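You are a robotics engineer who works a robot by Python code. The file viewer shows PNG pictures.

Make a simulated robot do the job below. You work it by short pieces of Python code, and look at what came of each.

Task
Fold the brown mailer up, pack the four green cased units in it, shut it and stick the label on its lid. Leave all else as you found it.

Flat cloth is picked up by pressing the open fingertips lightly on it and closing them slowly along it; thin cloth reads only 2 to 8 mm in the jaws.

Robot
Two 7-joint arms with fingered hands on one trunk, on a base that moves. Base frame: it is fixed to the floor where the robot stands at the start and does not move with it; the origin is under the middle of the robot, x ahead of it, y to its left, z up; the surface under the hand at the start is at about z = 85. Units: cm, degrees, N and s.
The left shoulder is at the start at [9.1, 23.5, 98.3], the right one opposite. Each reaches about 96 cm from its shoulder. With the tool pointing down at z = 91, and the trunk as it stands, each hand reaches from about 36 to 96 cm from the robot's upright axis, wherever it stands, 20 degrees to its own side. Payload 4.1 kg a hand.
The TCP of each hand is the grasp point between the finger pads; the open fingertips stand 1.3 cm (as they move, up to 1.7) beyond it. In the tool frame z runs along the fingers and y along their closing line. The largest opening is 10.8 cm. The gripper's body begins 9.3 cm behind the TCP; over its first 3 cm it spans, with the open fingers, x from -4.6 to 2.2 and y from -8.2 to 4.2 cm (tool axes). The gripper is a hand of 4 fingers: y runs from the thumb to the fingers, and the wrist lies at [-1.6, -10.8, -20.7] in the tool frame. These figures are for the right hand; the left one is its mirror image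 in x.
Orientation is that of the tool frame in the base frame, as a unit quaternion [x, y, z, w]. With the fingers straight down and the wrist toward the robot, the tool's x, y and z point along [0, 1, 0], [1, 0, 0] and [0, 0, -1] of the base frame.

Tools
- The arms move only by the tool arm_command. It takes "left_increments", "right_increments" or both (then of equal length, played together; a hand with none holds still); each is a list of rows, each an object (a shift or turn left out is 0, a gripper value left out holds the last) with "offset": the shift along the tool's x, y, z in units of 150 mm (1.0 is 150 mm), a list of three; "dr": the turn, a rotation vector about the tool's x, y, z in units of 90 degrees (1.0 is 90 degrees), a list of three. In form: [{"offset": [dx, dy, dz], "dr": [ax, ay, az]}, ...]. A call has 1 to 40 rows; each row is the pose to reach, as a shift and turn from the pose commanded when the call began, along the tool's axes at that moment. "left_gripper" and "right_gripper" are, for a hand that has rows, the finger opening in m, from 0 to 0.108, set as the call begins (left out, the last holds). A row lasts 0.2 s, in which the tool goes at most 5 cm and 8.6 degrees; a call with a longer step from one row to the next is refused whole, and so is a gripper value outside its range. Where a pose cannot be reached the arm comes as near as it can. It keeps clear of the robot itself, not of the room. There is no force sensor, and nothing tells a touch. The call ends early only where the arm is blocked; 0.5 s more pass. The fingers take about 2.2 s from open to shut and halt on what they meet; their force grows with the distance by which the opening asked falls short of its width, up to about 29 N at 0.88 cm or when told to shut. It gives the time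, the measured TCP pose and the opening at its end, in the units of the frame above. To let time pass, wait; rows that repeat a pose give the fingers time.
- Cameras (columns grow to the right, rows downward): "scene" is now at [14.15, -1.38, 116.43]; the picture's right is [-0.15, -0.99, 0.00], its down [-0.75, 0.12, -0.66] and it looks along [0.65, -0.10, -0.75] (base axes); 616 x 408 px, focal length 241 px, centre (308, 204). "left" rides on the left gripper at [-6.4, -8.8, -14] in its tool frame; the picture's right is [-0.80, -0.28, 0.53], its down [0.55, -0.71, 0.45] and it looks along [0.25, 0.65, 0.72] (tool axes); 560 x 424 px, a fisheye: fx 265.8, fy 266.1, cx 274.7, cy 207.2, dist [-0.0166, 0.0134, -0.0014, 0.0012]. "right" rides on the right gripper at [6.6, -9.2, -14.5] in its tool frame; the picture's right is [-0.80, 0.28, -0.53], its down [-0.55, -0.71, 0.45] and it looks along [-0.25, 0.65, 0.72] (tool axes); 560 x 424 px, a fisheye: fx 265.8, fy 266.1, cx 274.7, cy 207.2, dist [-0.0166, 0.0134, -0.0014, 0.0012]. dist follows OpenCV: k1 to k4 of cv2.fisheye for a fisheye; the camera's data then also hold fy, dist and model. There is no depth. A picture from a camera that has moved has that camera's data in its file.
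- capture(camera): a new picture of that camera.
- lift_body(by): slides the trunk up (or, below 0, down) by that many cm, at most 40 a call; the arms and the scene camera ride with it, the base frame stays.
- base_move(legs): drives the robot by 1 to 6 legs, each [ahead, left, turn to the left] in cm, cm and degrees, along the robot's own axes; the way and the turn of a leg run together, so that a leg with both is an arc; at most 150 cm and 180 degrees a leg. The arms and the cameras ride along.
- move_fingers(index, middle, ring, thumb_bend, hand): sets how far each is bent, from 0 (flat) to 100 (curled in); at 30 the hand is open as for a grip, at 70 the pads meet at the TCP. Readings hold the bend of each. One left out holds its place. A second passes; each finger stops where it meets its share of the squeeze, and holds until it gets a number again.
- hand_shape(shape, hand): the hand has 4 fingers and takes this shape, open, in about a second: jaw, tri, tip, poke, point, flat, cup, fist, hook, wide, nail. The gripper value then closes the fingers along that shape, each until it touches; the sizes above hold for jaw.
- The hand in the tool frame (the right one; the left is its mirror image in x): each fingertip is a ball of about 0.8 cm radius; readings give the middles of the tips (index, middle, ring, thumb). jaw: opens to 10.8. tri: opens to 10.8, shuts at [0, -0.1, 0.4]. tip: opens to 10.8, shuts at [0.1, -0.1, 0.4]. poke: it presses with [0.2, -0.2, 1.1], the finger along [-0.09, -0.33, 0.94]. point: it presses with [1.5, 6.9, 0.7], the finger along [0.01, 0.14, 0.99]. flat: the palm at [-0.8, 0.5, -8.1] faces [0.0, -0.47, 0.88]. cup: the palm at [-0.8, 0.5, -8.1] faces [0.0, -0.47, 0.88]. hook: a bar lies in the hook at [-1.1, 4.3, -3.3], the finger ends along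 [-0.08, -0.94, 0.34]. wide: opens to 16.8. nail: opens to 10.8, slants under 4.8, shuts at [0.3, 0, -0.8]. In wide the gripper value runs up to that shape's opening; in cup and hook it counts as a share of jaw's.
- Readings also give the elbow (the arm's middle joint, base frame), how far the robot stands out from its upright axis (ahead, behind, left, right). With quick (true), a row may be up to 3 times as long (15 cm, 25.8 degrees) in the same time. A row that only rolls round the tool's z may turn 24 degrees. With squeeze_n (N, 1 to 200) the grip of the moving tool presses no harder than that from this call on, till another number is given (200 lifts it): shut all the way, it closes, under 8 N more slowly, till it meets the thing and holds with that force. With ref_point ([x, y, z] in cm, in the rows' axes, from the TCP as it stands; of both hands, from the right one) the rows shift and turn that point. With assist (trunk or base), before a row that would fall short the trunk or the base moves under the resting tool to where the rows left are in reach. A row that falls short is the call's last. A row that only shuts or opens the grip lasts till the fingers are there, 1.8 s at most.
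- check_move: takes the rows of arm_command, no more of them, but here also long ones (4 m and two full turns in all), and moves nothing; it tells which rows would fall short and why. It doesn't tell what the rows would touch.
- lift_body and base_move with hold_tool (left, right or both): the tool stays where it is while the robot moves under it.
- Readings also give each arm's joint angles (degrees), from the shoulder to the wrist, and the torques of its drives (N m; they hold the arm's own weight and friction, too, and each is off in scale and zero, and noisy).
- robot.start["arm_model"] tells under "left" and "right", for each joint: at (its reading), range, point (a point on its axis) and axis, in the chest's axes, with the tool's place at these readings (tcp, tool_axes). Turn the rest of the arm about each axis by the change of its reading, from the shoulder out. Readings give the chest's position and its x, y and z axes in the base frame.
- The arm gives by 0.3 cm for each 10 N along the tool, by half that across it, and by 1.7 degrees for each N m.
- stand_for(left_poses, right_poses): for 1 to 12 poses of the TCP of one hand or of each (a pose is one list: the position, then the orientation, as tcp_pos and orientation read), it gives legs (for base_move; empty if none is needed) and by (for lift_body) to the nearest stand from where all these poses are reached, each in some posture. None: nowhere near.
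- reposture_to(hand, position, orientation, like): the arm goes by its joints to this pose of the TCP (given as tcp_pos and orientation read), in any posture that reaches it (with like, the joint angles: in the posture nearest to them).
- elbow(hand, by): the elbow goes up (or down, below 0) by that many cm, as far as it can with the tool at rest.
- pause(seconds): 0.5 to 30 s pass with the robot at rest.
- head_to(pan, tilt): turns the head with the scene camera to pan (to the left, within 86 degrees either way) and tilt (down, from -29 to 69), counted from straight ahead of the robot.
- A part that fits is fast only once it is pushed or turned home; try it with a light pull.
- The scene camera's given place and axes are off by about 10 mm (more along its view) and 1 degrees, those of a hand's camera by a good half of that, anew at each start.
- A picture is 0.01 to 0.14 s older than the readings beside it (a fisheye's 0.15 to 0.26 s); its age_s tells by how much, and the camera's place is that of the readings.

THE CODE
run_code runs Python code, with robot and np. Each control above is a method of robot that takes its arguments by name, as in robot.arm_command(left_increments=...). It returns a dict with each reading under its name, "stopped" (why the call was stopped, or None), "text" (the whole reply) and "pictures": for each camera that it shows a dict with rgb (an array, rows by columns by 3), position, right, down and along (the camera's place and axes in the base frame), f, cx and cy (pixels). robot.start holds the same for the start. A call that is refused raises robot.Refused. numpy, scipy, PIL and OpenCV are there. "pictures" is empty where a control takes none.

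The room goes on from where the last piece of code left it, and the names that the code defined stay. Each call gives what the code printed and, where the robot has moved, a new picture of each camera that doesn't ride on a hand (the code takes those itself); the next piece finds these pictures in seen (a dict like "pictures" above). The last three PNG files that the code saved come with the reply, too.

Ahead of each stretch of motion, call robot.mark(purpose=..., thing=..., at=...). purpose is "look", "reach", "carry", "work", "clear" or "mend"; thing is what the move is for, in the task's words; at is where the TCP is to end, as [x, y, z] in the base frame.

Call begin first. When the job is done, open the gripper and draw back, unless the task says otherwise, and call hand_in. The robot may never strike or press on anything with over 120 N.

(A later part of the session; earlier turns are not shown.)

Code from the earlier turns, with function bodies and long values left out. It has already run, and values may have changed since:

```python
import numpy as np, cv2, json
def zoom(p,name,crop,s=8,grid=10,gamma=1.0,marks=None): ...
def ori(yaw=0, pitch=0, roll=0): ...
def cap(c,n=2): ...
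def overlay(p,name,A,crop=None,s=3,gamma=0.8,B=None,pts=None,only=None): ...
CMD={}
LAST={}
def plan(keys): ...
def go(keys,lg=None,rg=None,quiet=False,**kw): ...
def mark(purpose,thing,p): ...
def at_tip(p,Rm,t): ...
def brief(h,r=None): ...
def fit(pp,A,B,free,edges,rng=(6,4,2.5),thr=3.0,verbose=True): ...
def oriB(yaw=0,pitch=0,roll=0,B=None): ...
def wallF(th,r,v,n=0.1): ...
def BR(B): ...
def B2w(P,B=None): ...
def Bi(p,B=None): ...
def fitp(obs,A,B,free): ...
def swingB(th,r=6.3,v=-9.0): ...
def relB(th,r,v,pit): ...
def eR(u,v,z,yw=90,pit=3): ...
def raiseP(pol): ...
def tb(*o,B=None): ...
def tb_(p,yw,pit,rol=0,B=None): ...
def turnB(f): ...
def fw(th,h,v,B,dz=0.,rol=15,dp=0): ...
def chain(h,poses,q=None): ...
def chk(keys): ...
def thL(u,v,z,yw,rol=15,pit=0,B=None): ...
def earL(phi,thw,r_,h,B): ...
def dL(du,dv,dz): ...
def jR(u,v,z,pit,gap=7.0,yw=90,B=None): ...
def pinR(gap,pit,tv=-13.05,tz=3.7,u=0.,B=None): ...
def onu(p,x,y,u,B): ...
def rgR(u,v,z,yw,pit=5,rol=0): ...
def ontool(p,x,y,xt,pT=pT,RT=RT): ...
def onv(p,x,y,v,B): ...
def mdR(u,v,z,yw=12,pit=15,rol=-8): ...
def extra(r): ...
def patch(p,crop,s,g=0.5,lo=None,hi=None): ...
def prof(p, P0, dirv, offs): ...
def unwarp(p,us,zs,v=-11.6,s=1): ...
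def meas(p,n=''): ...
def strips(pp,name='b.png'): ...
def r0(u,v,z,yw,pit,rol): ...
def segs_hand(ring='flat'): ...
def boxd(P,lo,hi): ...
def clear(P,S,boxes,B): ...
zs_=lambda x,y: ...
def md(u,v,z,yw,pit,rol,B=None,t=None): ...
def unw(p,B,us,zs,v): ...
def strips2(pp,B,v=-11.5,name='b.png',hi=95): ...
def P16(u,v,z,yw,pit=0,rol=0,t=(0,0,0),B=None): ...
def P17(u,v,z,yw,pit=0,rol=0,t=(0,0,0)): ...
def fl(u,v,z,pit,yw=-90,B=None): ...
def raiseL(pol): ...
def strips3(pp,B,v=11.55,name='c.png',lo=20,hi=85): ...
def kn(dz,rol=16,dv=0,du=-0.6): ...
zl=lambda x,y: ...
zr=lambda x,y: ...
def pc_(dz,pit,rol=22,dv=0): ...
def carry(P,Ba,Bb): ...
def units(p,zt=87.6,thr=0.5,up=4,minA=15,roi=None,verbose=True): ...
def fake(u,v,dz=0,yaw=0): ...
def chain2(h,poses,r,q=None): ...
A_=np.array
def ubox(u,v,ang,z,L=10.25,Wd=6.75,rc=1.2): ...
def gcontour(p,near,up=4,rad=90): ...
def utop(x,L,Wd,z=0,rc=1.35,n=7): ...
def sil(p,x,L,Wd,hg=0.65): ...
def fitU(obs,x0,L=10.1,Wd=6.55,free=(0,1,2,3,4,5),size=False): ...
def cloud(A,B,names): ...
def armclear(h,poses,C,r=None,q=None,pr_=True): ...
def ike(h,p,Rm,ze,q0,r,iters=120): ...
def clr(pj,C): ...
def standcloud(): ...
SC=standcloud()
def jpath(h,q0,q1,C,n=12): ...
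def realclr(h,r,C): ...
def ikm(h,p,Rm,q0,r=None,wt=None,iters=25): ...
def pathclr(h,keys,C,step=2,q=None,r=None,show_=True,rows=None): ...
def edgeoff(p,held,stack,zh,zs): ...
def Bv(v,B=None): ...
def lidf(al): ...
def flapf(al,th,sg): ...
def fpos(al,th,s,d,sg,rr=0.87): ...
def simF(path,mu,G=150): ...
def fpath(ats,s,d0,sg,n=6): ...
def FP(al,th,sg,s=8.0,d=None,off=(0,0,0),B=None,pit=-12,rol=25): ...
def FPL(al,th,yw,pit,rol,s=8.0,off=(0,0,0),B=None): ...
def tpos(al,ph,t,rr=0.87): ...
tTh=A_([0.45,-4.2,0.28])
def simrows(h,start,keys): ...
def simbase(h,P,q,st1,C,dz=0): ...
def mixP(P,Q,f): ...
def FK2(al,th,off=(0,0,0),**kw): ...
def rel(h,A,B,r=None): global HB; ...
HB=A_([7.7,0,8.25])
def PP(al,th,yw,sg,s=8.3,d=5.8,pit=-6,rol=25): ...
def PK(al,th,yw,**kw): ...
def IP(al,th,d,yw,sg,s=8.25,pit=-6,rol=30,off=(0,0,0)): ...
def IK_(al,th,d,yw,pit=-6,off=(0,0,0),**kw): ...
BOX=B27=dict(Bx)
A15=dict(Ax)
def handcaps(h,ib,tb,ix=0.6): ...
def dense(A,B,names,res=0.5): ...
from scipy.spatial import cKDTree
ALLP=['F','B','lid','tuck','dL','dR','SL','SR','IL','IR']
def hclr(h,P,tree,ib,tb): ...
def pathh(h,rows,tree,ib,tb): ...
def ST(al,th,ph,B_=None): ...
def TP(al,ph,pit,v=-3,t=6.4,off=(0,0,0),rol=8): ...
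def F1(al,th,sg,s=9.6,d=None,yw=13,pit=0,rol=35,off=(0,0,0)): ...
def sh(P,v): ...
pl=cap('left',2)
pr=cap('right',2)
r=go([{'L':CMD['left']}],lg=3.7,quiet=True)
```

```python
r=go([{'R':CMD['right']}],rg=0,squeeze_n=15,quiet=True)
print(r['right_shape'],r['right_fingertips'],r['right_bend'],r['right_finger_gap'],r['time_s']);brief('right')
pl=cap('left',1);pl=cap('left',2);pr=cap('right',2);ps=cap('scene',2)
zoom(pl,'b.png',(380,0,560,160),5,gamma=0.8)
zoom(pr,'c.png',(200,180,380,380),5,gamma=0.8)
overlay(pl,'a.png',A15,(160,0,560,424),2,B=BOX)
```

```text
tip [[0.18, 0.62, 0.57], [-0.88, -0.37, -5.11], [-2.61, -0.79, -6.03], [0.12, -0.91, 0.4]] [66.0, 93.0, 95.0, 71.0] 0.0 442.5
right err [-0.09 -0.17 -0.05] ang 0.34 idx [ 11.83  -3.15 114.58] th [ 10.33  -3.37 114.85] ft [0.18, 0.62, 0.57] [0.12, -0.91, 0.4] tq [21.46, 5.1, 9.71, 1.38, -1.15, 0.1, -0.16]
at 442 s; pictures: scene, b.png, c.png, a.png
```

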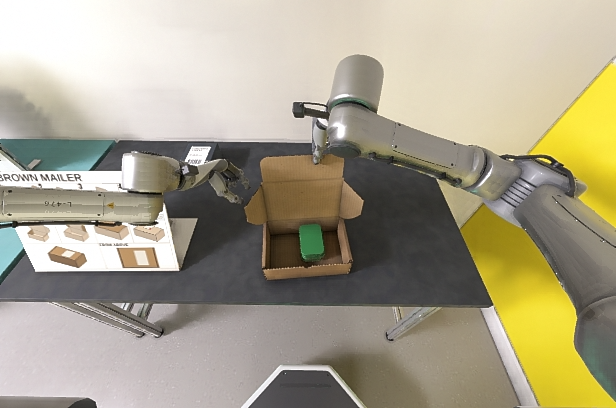

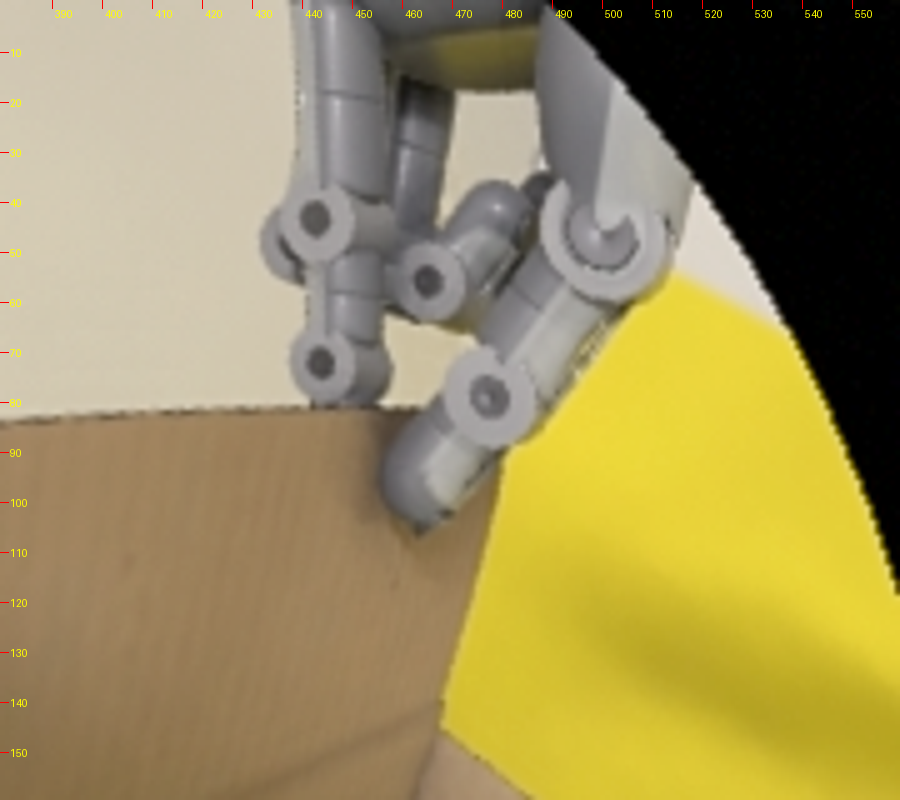

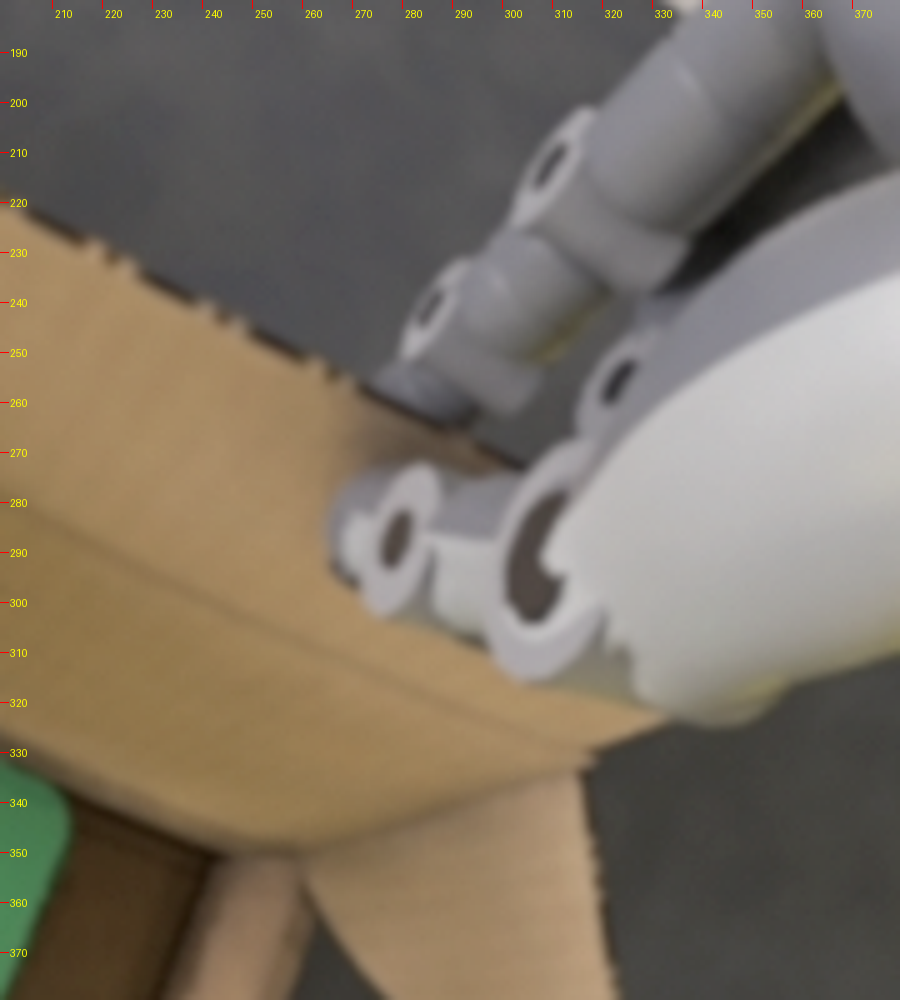

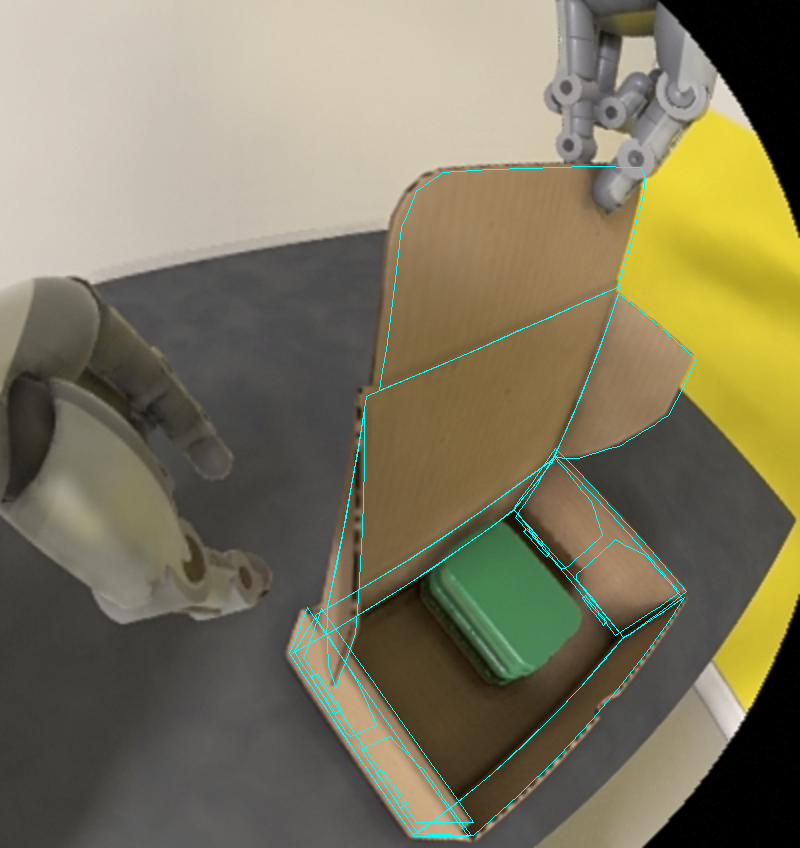

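```python
TB=[(98,9,10),(97.5,20,24),(97,32,36),(96,45,47)]
k2=[{'R':TP(a,f,p_),'s':0.9,'a':6} for a,f,p_ in TB]
c=chk(k2);print(c)
if c=='OK':
    mark('work','fold the tuck flap',TP(94,108,78)[0])
    r=go(k2,quiet=True);brief('right');print(r['right_fingertips'],r['right_bend'])
    pl=cap('left',2);pr=cap('right',2);ps=cap('scene',2)
    Ax=ST(96,53,45)
    overlay(pl,'b.png',Ax,(160,0,560,424),2,B=BOX)
    overlay(pr,'c.png',Ax,(0,0,560,424),2,B=BOX)
    overlay(ps,'a.png',Ax,(180,90,440,310),4,B=BOX)
```

```text
OK
right err [-0.27 -0.23  0.36] ang 0.28 idx [  6.24  -3.7  114.38] th [  5.13  -3.9  113.68] ft [0.18, 0.62, 0.57] [0.13, -0.66, 0.21] tq [11.49, 4.43, 4.17, 2.01, 0.81, 0.33, -0.18]
[[0.18, 0.62, 0.57], [-0.84, -0.24, -6.33], [-2.7, -0.4, -7.04], [0.13, -0.66, 0.21]] [67.0, 100.0, 100.0, 69.0]
at 445 s; pictures: scene, b.png, c.png, a.png
```

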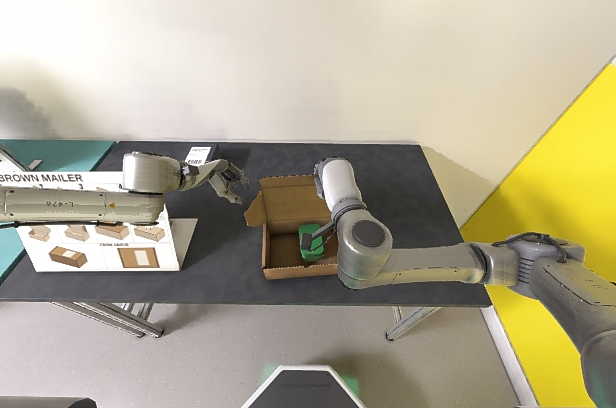

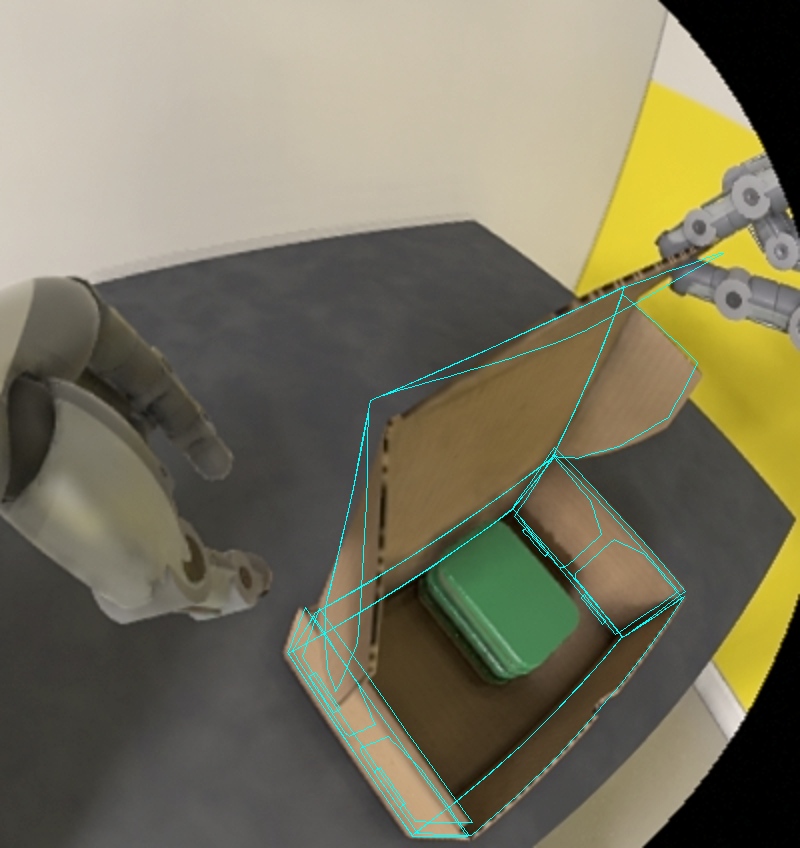

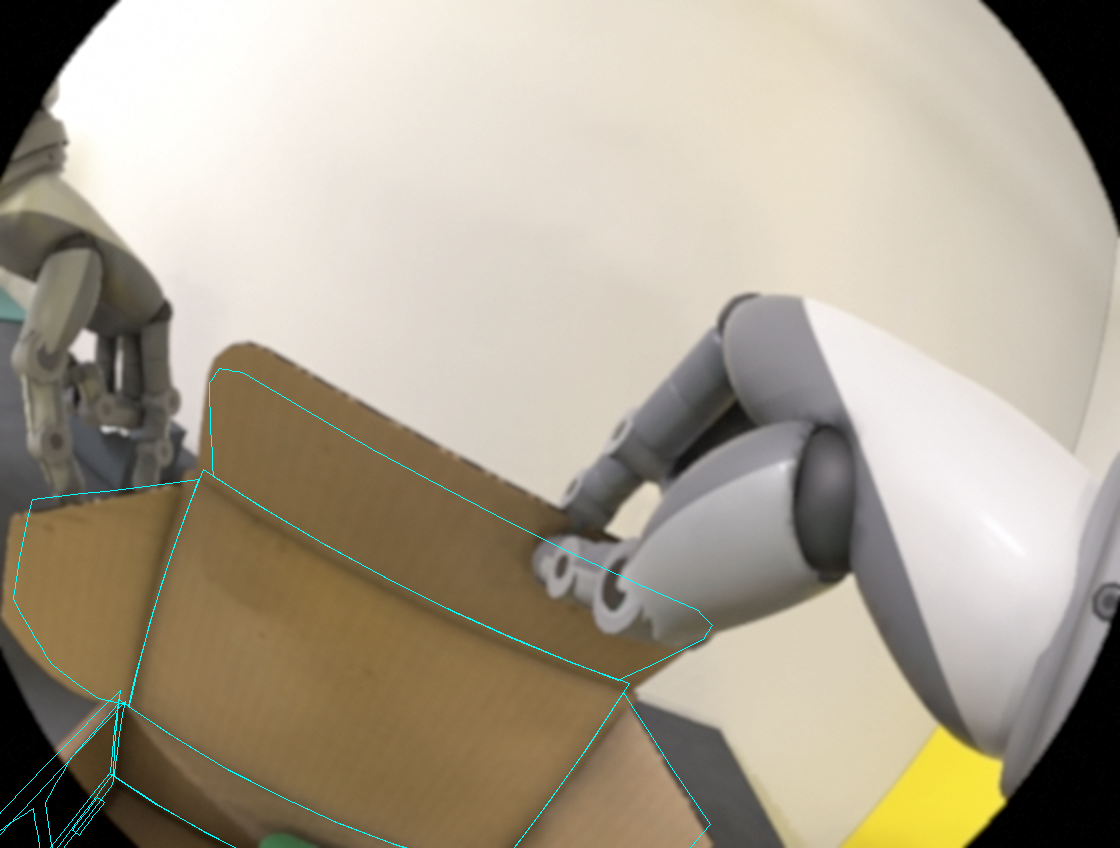

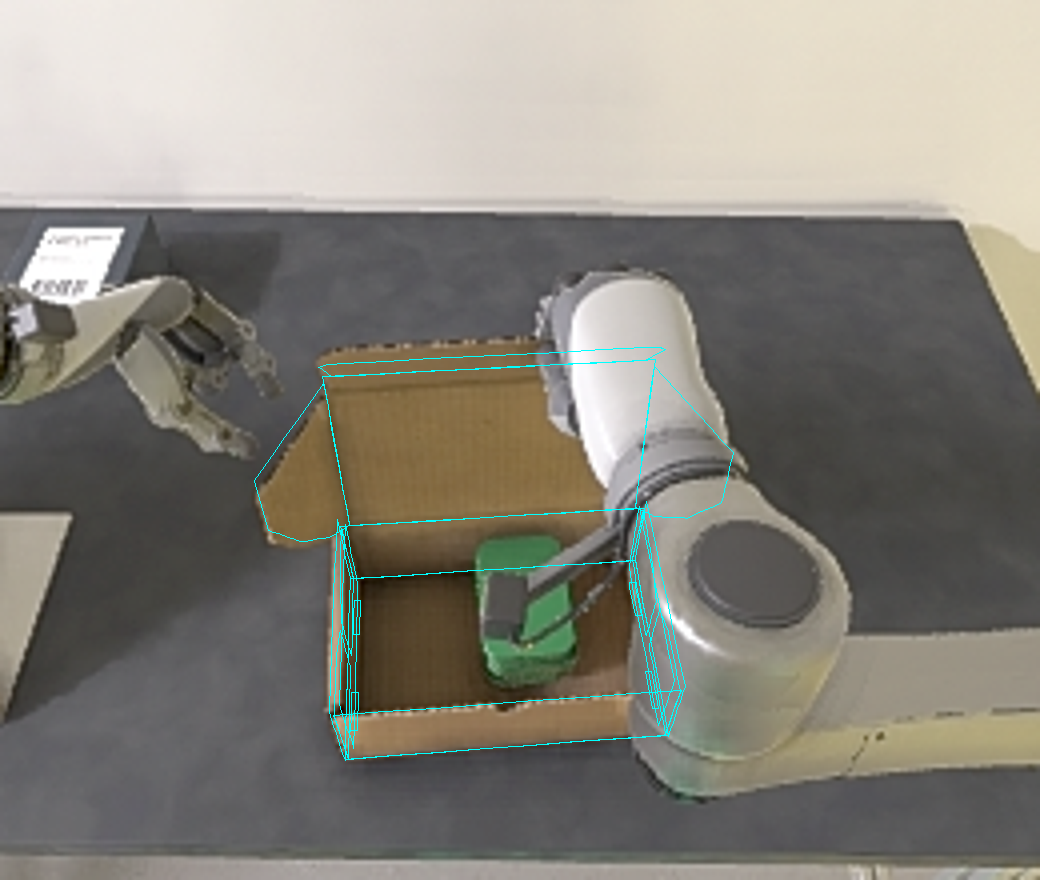

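```python
TB=[(95.5,60,56),(95,76,65),(94.5,92,73),(94.5,108,79)]
k2=[{'R':TP(a,f,p_),'s':0.9,'a':6} for a,f,p_ in TB]
c=chk(k2);print(c)
if c=='OK':
    r=go(k2,quiet=True);brief('right');print(r['right_fingertips'],r['right_bend'])
    pl=cap('left',2);pr=cap('right',2);ps=cap('scene',2)
    Ax=ST(94.5,53,108)
    overlay(pl,'b.png',Ax,(160,0,560,424),2,B=BOX)
    overlay(pr,'c.png',Ax,(0,0,560,424),2,B=BOX)
    overlay(ps,'a.png',Ax,(180,90,440,310),4,B=BOX)
```

```text
OK
right err [-0.35 -0.24  0.08] ang 0.81 idx [  3.19  -4.04 107.96] th [  2.72  -4.16 106.55] ft [0.12, 0.62, 0.52] [0.08, -0.85, 0.29] tq [12.47, 3.1, 4.67, 4.09, 0.46, 0.79, -0.09]
[[0.12, 0.62, 0.52], [-0.84, -0.24, -6.33], [-2.7, -0.4, -7.04], [0.08, -0.85, 0.29]] [68.0, 100.0, 100.0, 70.0]
at 448 s; pictures: scene, b.png, c.png, a.png
```

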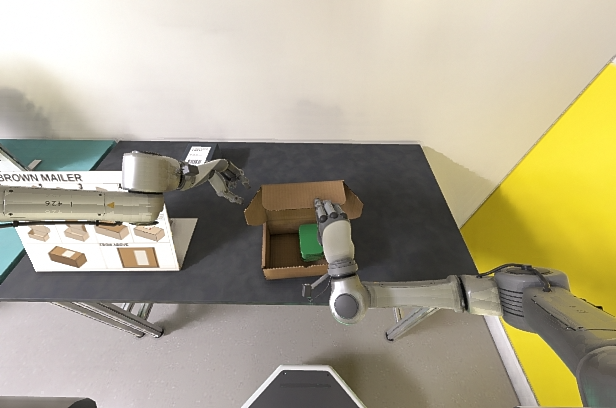

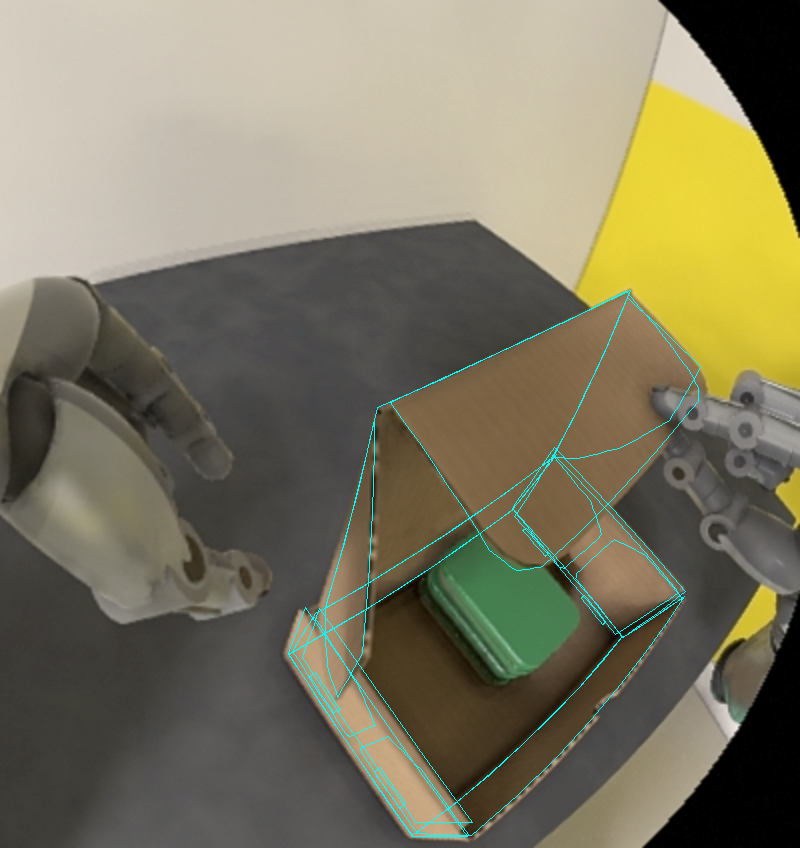

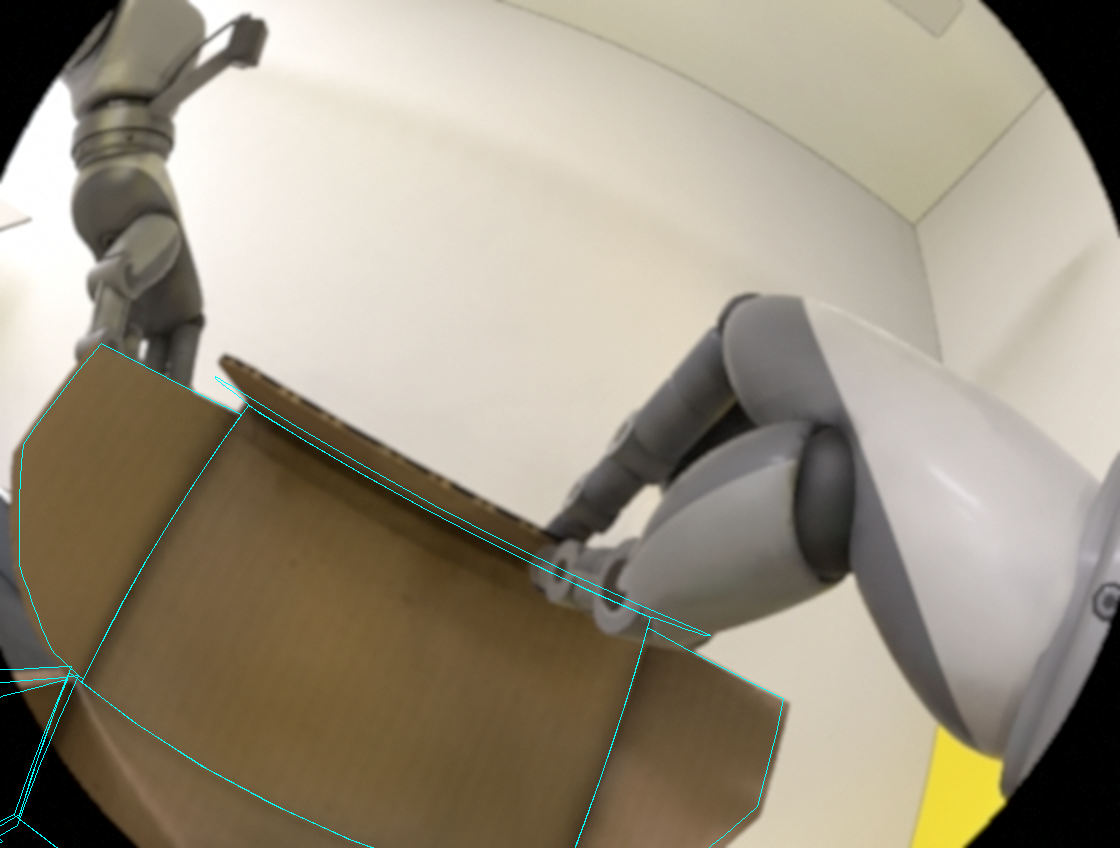

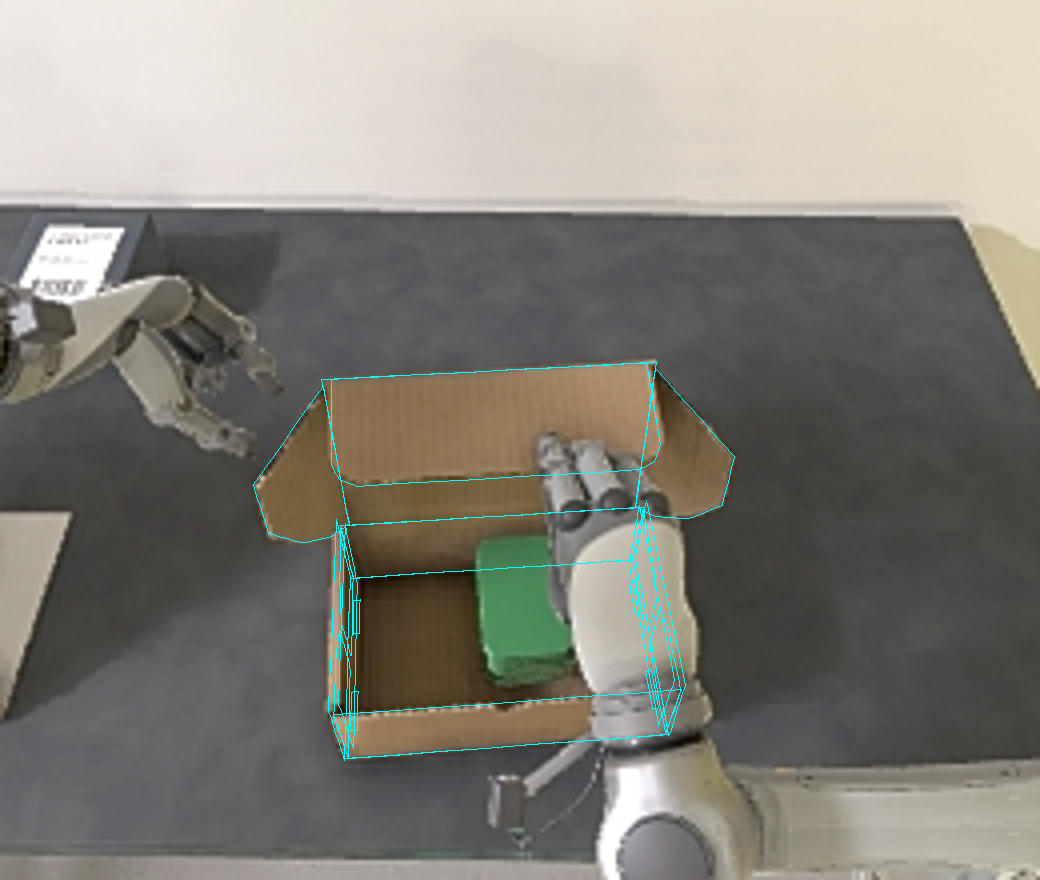

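```python
tT1={1:A_([0.19,-2.61,0.38]),-1:A_([-0.19,-2.61,0.38])}
def F1(al,th,sg,s=9.8,d=None,yw=23,pit=0,rol=35,off=(0,0,0)):
    d=4.5-0.7*(th-53)/44 if d is None else d
    return P16(*(fpos(al,th,s,d,sg,rr=0.7)+A_(off)*[1,sg,1]),-sg*yw,pit,-sg*rol,t=tT1[sg],B=BOX)
_hc=handcaps
def handcaps(h,ib,tb,ix=0.05): return _hc(h,ib,tb,ix)
for al,th,pit in [(97,53,0),(96,75,0),(94,96,0),(70,96,12),(50,96,22),(35,96,30)]:
    P=F1(al,th,-1,pit=pit);tr_=cKDTree(dense(ST(al,th,55),BOX,ALLP));ti=Bi(P[0]+P[1]@A_([0.05,2.62,0.35]),BOX)-HB;es,n=lidf(al)
    print(al,th,{k:float(v) for k,v in hclr('right',P,tr_,56,55).items()},'index s,d,v',np.round([ti@es,ti@n,ti[1]],1))
T1=cKDTree(dense(ST(97,53,54),BOX,ALLP))
preR=F1(97,53,-1,off=(0.8,1.6,0.3));preL=F1(97,53,1,off=(0.8,1.6,0.3))
ka=[{'R':TP(95.5,84,66),'s':1.5},{'R':TP(96.5,58,50),'s':1.5}]
Pw=TP(96.5,56,48,t=10)
kb=[{'R':TP(96.5,56,50),'n':2},{'R':Pw,'s':2},{'R':sh(mixP(Pw,preR,0.45),[-1,-4.5,3.5])},{'R':sh(mixP(Pw,preR,0.85),[0,-5.5,2.5])},{'R':preR,'L':preL,'s':2}]
rows=simrows('right',ka[-1]['R'],kb)
print(pathh('right',rows[2:],T1,56,55));w,q_=pathclr('right',ka+kb,SC,step=4);print(chk(ka+kb))
print(pathh('left',plan([{'L':preL}])['left'],T1,56,55));w,qL=pathclr('left',[{'L':preL}],SC)
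FS=[(97,53,0),(96,75,0),(94,96,0),(82,96,6),(70,96,12),(60,96,17),(50,96,22),(35,96,30)]
pathclr('left',None,SC,q=qL,rows=[F1(a,t,1,pit=p_) for a,t,p_ in FS]);pathclr('right',None,SC,q=q_,rows=[F1(a,t,-1,pit=p_) for a,t,p_ in FS])
```

```text
97 53 {'itip': 1.0, 'ishaft': 1.8, 'ttip': -0.0, 'tshaft': 0.3, 'curl': 3.4, 'palm': 5.8, 'wrist': 8.3, 'cam': 9.7} index s,d,v [ 10.5  -1.5 -12.1]
96 75 {'itip': -0.0, 'ishaft': 0.7, 'ttip': -0.0, 'tshaft': 0.9, 'curl': 2.3, 'palm': 4.4, 'wrist': 8.0, 'cam': 8.7} index s,d,v [ 10.5  -0.9 -10.6]
94 96 {'itip': -0.0, 'ishaft': 0.8, 'ttip': 0.0, 'tshaft': 1.2, 'curl': 0.9, 'palm': 3.5, 'wrist': 6.5, 'cam': 7.6} index s,d,v [10.3 -0.9 -9.1]
70 96 {'itip': 0.0, 'ishaft': 1.1, 'ttip': 0.0, 'tshaft': 1.3, 'curl': 1.5, 'palm': 3.9, 'wrist': 7.4, 'cam': 8.1} index s,d,v [ 9.4 -0.9 -9.2]
50 96 {'itip': -0.1, 'ishaft': 1.2, 'ttip': 0.0, 'tshaft': 1.3, 'curl': 1.9, 'palm': 4.7, 'wrist': 8.0, 'cam': 8.8} index s,d,v [ 8.6 -0.8 -9.3]
35 96 {'itip': -0.2, 'ishaft': 1.1, 'ttip': 0.0, 'tshaft': 1.3, 'curl': 2.1, 'palm': 5.3, 'wrist': 8.1, 'cam': 9.3} index s,d,v [ 8.1 -0.7 -9.4]
{'itip': (np.float64(1.6), 0), 'ishaft': (np.float64(2.8), 0), 'ttip': (np.float64(1.7), 12), 'tshaft': (np.float64(2.1), 12), 'curl': (np.float64(3.8), 0), 'palm': (np.float64(7.5), 12), 'wrist': (np.float64(9.7), 12), 'cam': (np.float64(10.9), 12)}
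[  3.  -4. 109.] [ 34.  36. -86. 108. -77. -81. 113.] e0.0 elb [-21. -43. 110.] fore,elb,wr,cam,hand [47.2 65.7 44.2 38.5 38.4]
[  5.  -4. 113.] [ 38.  37. -79. 126. -44. -81.  93.] e0.0 elb [-18. -43. 113.] fore,elb,wr,cam,hand [49.2 64.9 45.4 40.4 38.2]
[  2.  -4. 115.] [ 39.  36. -79. 133. -41. -87.  88.] e0.0 elb [-18. -43. 112.] fore,elb,wr,cam,hand [51.3 64.5 47.2 42.5 38.9]
[  5. -14. 114.] [ 41.  67. -67. 137.  -1. -49.  95.] e0.0 elb [-23. -57. 126.] fore,elb,wr,cam,hand [62.6 81.6 57.9 54.  46.8]
[ 10. -19. 109.] [ 68.  75. -94. 119.  47. -11.  72.] e0.0 elb [-19. -57. 138.] fore,elb,wr,cam,hand [68.3 84.5 63.4 60.  51.1]
[ 11. -15. 105.] [  86.   63. -118.  110.   65.    3.   66.] e0.0 elb [-12. -50. 142.] fore,elb,wr,cam,hand [64.5 78.4 59.6 56.5 47.3]
OK
{'itip': (np.float64(2.6), 1), 'ishaft': (np.float64(3.4), 1), 'ttip': (np.float64(1.7), 1), 'tshaft': (np.float64(2.1), 1), 'curl': (np.float64(5.2), 1), 'palm': (np.float64(7.5), 1), 'wrist': (np.float64(9.7), 1), 'cam': (np.float64(10.9), 1)}
[  8.  16. 105.] [ 61.  73. -95. 117.  20. -13. 107.] e0.0 elb [-19.  54. 135.] fore,elb,wr,cam,hand [ 9.3 20.3  6.9 17.6 10.4]
[  8.  15. 105.] [  66.   72. -100.  116.   23.   -9.  103.] e0.0 elb [-18.  53. 137.] fore,elb,wr,cam,hand [ 8.9 20.1  7.  17.7 10.6]
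[  7.  13. 104.] [ 64.  71. -98. 117.  22. -12. 104.] e0.0 elb [-17.  53. 135.] fore,elb,wr,cam,hand [ 9.9 19.4  8.5 19.2 12.3]
[  6.  10. 104.] [ 63.  68. -96. 119.  20. -17. 106.] e0.0 elb [-16.  52. 134.] fore,elb,wr,cam,hand [12.1 18.3 11.3 22.2 15.5]
[  2.  10. 103.] [ 38.  67. -77. 122.  -5. -20. 108.] e0.0 elb [-23.  55. 125.] fore,elb,wr,cam,hand [14.8 20.  13.3 24.1 16.6]
[ -0.   9. 100.] [ 18.  60. -62. 119. -23. -15. 107.] e0.0 elb [-30.  54. 117.] fore,elb,wr,cam,hand [15.8 21.8 14.  24.7 16.9]
[-1.  9. 98.] [  4.  51. -49. 114. -34.  -6. 102.] e0.0 elb [-37.  51. 111.] fore,elb,wr,cam,hand [15.5 23.8 13.8 24.5 16.6]
[ 10. -14. 104.] [  79.   64. -108.  112.   63.   -4.   66.] e0.0 elb [-13. -51. 139.] fore,elb,wr,cam,hand [63.  78.3 58.1 55.  45.7]
[  8. -11. 104.] [ 70.  63. -97. 115.  55. -12.  71.] e0.0 elb [-14. -52. 135.] fore,elb,wr,cam,hand [60.3 77.4 55.3 52.4 42.7]
[  4. -11. 103.] [ 43.  64. -76. 120.  29. -14.  75.] e0.0 elb [-21. -56. 125.] fore,elb,wr,cam,hand [62.5 80.7 57.2 55.  42.8]
[  2. -11. 100.] [ 25.  60. -64. 118.  15.  -8.  71.] e0.0 elb [-28. -56. 118.] fore,elb,wr,cam,hand [64.  81.6 58.5 56.7 43.1]
[  1. -12.  98.] [ 15.  54. -57. 114.   8.  -1.  65.] e0.0 elb [-32. -54. 114.] fore,elb,wr,cam,hand [64.8 81.1 59.2 57.5 43.5]
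at 448 s; pictures: scene
```

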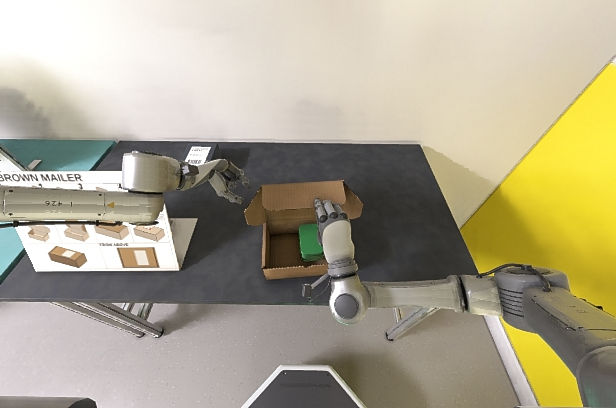

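```python
r=go(ka,quiet=True)
mark('reach','dust flaps and lid corners',preR[0])
r=go(kb,rg=3.7,quiet=True,squeeze_n=200);brief('left');brief('right');print(r['right_fingertips'],r['left_fingertips'],r['time_s'])
pl=cap('left',2);pr=cap('right',2);ps=cap('scene',3)
Ax,Bx=fit([ps,pl,pr],ST(97,53,54),BOX,['u','v','yaw','lid','dL','dR','B','tuck'],{'F':[3],'tuck':[0,3,6],'dR':[2,3,4],'dL':[2,3,4]},rng=(3,2.5,2))
overlay(pl,'b.png',Ax,(160,0,560,424),2,B=Bx)
overlay(pr,'c.png',Ax,(0,0,400,424),2,B=Bx)
overlay(ps,'a.png',Ax,(200,110,420,290),5,B=Bx)
```

```text
left err [-0.03 -0.15 -0.12] ang 0.35 idx [ 10.33  13.44 104.1 ] th [  5.43  15.26 104.07] ft [0.01, 2.62, 0.5] [0.19, -2.61, 0.38] tq [17.34, 10.12, 9.43, 1.59, -0.64, 0.43, -0.14]
right err [ 0.07 -0.04 -0.05] ang 0.31 idx [ 12.81 -13.68 104.21] th [  8.35 -16.38 104.13] ft [0.01, 2.53, 0.45] [-0.24, -2.67, 0.36] tq [19.02, 7.46, 8.94, -1.32, -0.51, 0.67, -0.1]
[[0.01, 2.53, 0.45], [-0.86, -0.47, -5.1], [-2.72, -0.78, -5.99], [-0.24, -2.67, 0.36]] [[0.01, 2.62, 0.5], [0.88, -0.4, -5.13], [2.68, -0.75, -5.96], [0.19, -2.61, 0.38]] 453.2
{'u': 0.88, 'v': -1.16, 'yaw': 5.83, 'lid': -13.36, 'dL': 52.66, 'dR': 54.6, 'B': 96.51, 'tuck': 51.85} n [96, 65, 45] med 0.24
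at 453 s; pictures: scene, b.png, c.png, a.png
```

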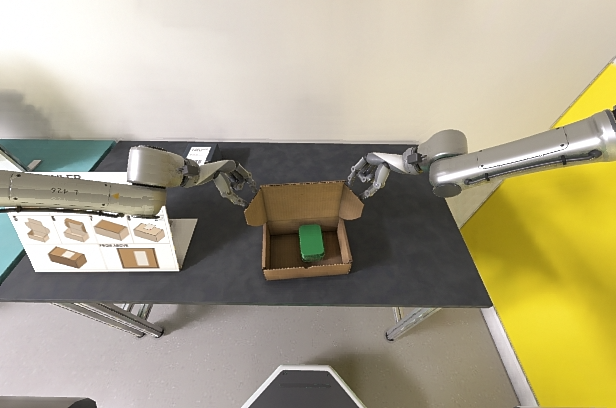

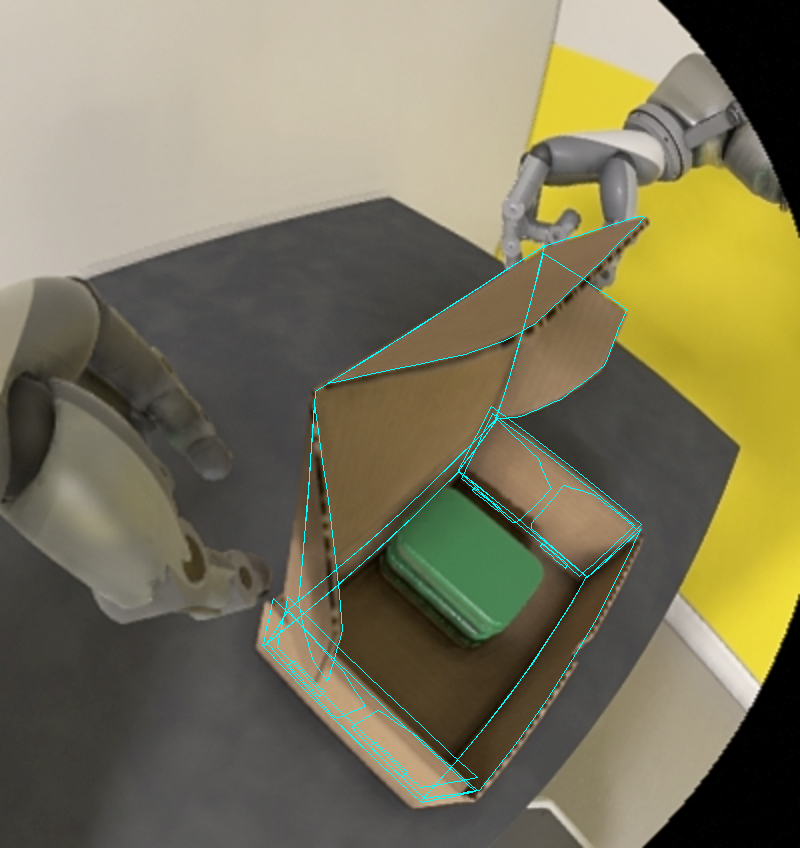

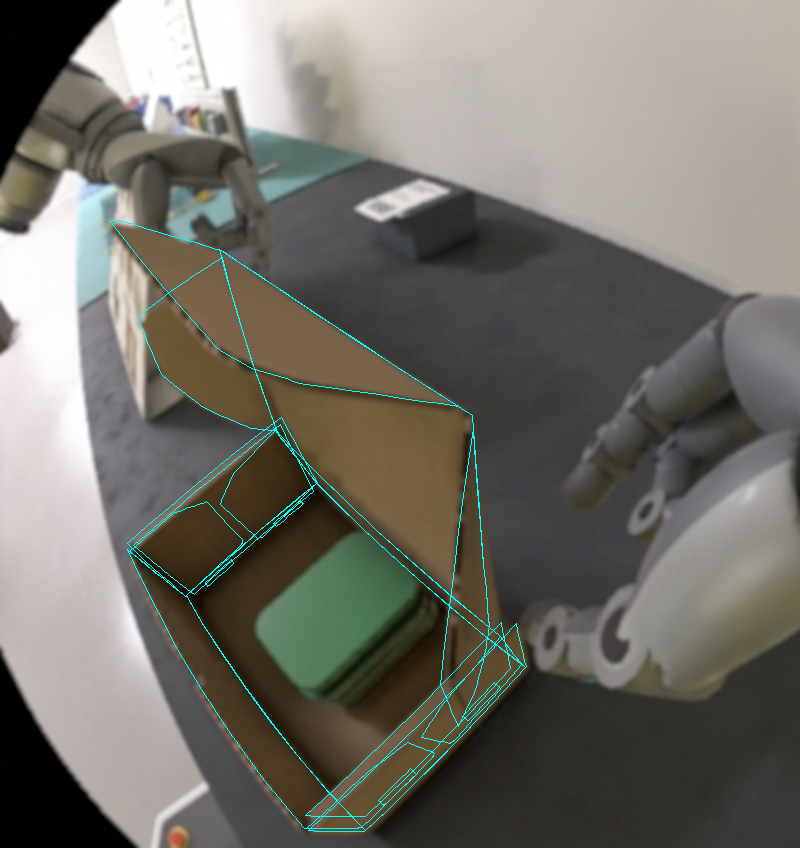

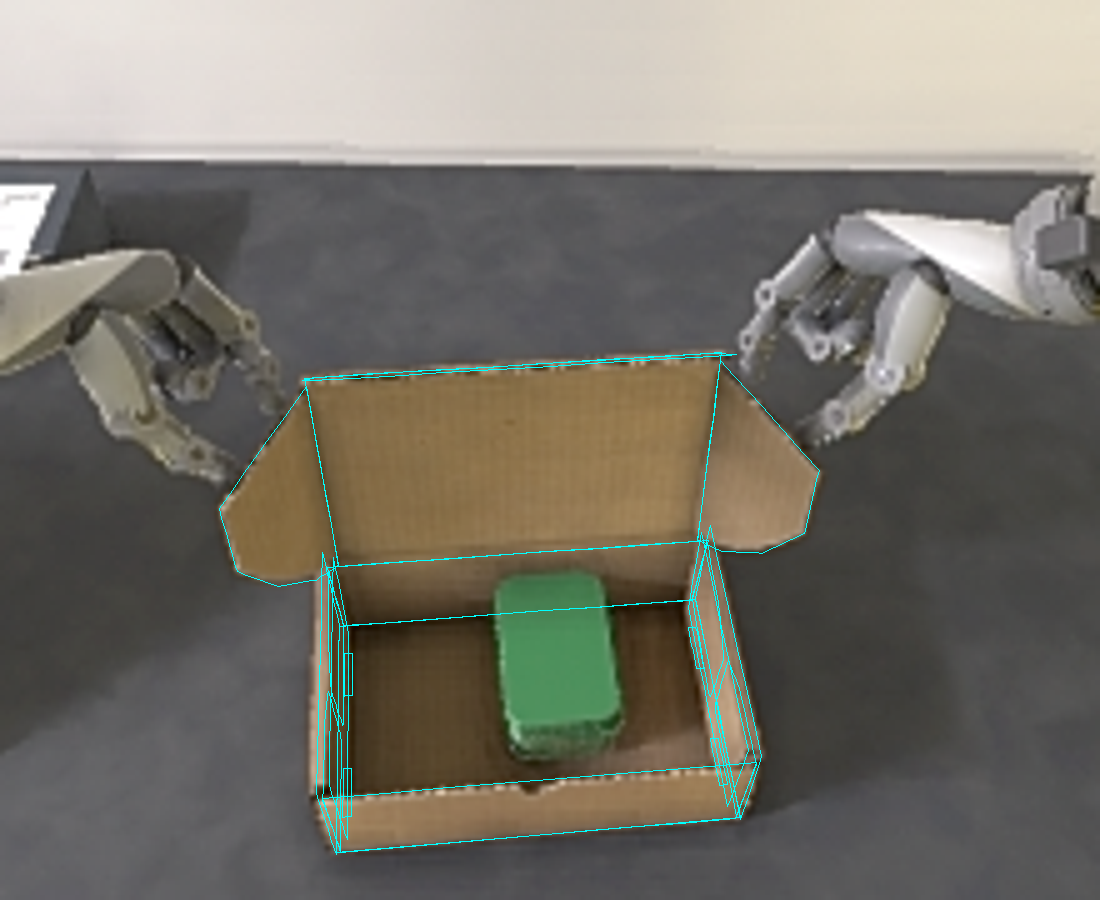

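```python
import inspect
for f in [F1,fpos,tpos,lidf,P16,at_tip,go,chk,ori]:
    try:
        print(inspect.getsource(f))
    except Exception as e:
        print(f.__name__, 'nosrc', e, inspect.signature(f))
print(BOX, A15, HB)
ps=cap('scene','s.png'); pl=cap('left','l.png'); pr=cap('right','r.png')
```

```text
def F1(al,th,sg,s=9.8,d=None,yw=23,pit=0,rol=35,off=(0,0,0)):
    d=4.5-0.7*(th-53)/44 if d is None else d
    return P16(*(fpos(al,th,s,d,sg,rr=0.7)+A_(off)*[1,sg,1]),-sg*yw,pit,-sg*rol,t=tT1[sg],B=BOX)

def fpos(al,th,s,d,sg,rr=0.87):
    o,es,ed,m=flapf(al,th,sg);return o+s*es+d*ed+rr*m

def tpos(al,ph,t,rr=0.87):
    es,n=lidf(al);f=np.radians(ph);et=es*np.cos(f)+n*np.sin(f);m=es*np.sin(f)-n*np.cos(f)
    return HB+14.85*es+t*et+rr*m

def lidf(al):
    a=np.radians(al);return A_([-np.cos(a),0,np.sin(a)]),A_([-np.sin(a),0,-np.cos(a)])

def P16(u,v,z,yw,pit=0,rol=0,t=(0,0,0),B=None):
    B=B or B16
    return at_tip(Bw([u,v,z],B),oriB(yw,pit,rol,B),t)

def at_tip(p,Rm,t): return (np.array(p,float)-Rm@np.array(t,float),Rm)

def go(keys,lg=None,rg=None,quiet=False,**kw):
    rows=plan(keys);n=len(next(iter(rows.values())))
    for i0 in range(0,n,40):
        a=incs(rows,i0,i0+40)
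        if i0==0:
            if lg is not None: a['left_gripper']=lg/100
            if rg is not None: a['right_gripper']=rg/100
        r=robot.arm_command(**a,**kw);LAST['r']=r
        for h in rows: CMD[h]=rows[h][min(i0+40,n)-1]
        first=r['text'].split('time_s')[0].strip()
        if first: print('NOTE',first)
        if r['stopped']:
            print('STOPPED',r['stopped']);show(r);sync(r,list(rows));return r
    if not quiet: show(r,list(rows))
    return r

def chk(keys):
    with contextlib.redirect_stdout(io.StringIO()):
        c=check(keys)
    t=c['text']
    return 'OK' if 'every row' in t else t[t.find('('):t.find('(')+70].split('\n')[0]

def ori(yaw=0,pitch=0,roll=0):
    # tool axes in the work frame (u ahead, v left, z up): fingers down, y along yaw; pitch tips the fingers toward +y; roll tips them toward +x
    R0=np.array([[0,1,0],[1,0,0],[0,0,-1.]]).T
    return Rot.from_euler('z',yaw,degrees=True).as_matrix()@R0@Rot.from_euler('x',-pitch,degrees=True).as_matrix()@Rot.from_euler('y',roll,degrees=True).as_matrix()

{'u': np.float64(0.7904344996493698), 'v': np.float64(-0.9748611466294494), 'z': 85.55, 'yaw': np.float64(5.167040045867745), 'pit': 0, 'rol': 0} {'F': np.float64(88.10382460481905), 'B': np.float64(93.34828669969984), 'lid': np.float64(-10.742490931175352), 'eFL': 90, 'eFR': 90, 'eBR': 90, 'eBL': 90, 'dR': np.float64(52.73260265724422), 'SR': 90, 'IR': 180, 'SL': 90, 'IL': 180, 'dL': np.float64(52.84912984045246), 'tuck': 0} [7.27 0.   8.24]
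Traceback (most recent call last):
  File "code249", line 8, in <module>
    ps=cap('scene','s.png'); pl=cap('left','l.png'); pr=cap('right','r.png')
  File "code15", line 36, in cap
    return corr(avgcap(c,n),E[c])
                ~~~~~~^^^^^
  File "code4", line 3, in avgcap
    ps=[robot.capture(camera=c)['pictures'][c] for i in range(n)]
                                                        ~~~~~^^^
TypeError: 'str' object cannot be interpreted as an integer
at 453 s; pictures: none, as the robot has not moved
```

```python
print(tT1,tTh)
ps=cap('scene',3); pl=cap('left',3); pr=cap('right',3)
from PIL import Image
for p,n in [(ps,'s.png'),(pl,'l.png'),(pr,'r.png')]:
    im=Image.fromarray(np.clip(p['rgb'],0,255).astype(np.uint8)); im.resize((im.width*2,im.height*2),Image.LANCZOS).save(n)
```

```text
{1: array([ 0.19, -2.61,  0.38]), -1: array([-0.19, -2.61,  0.38])} [ 0.45 -4.2   0.28]
at 453 s; pictures: s.png, l.png, r.png
```

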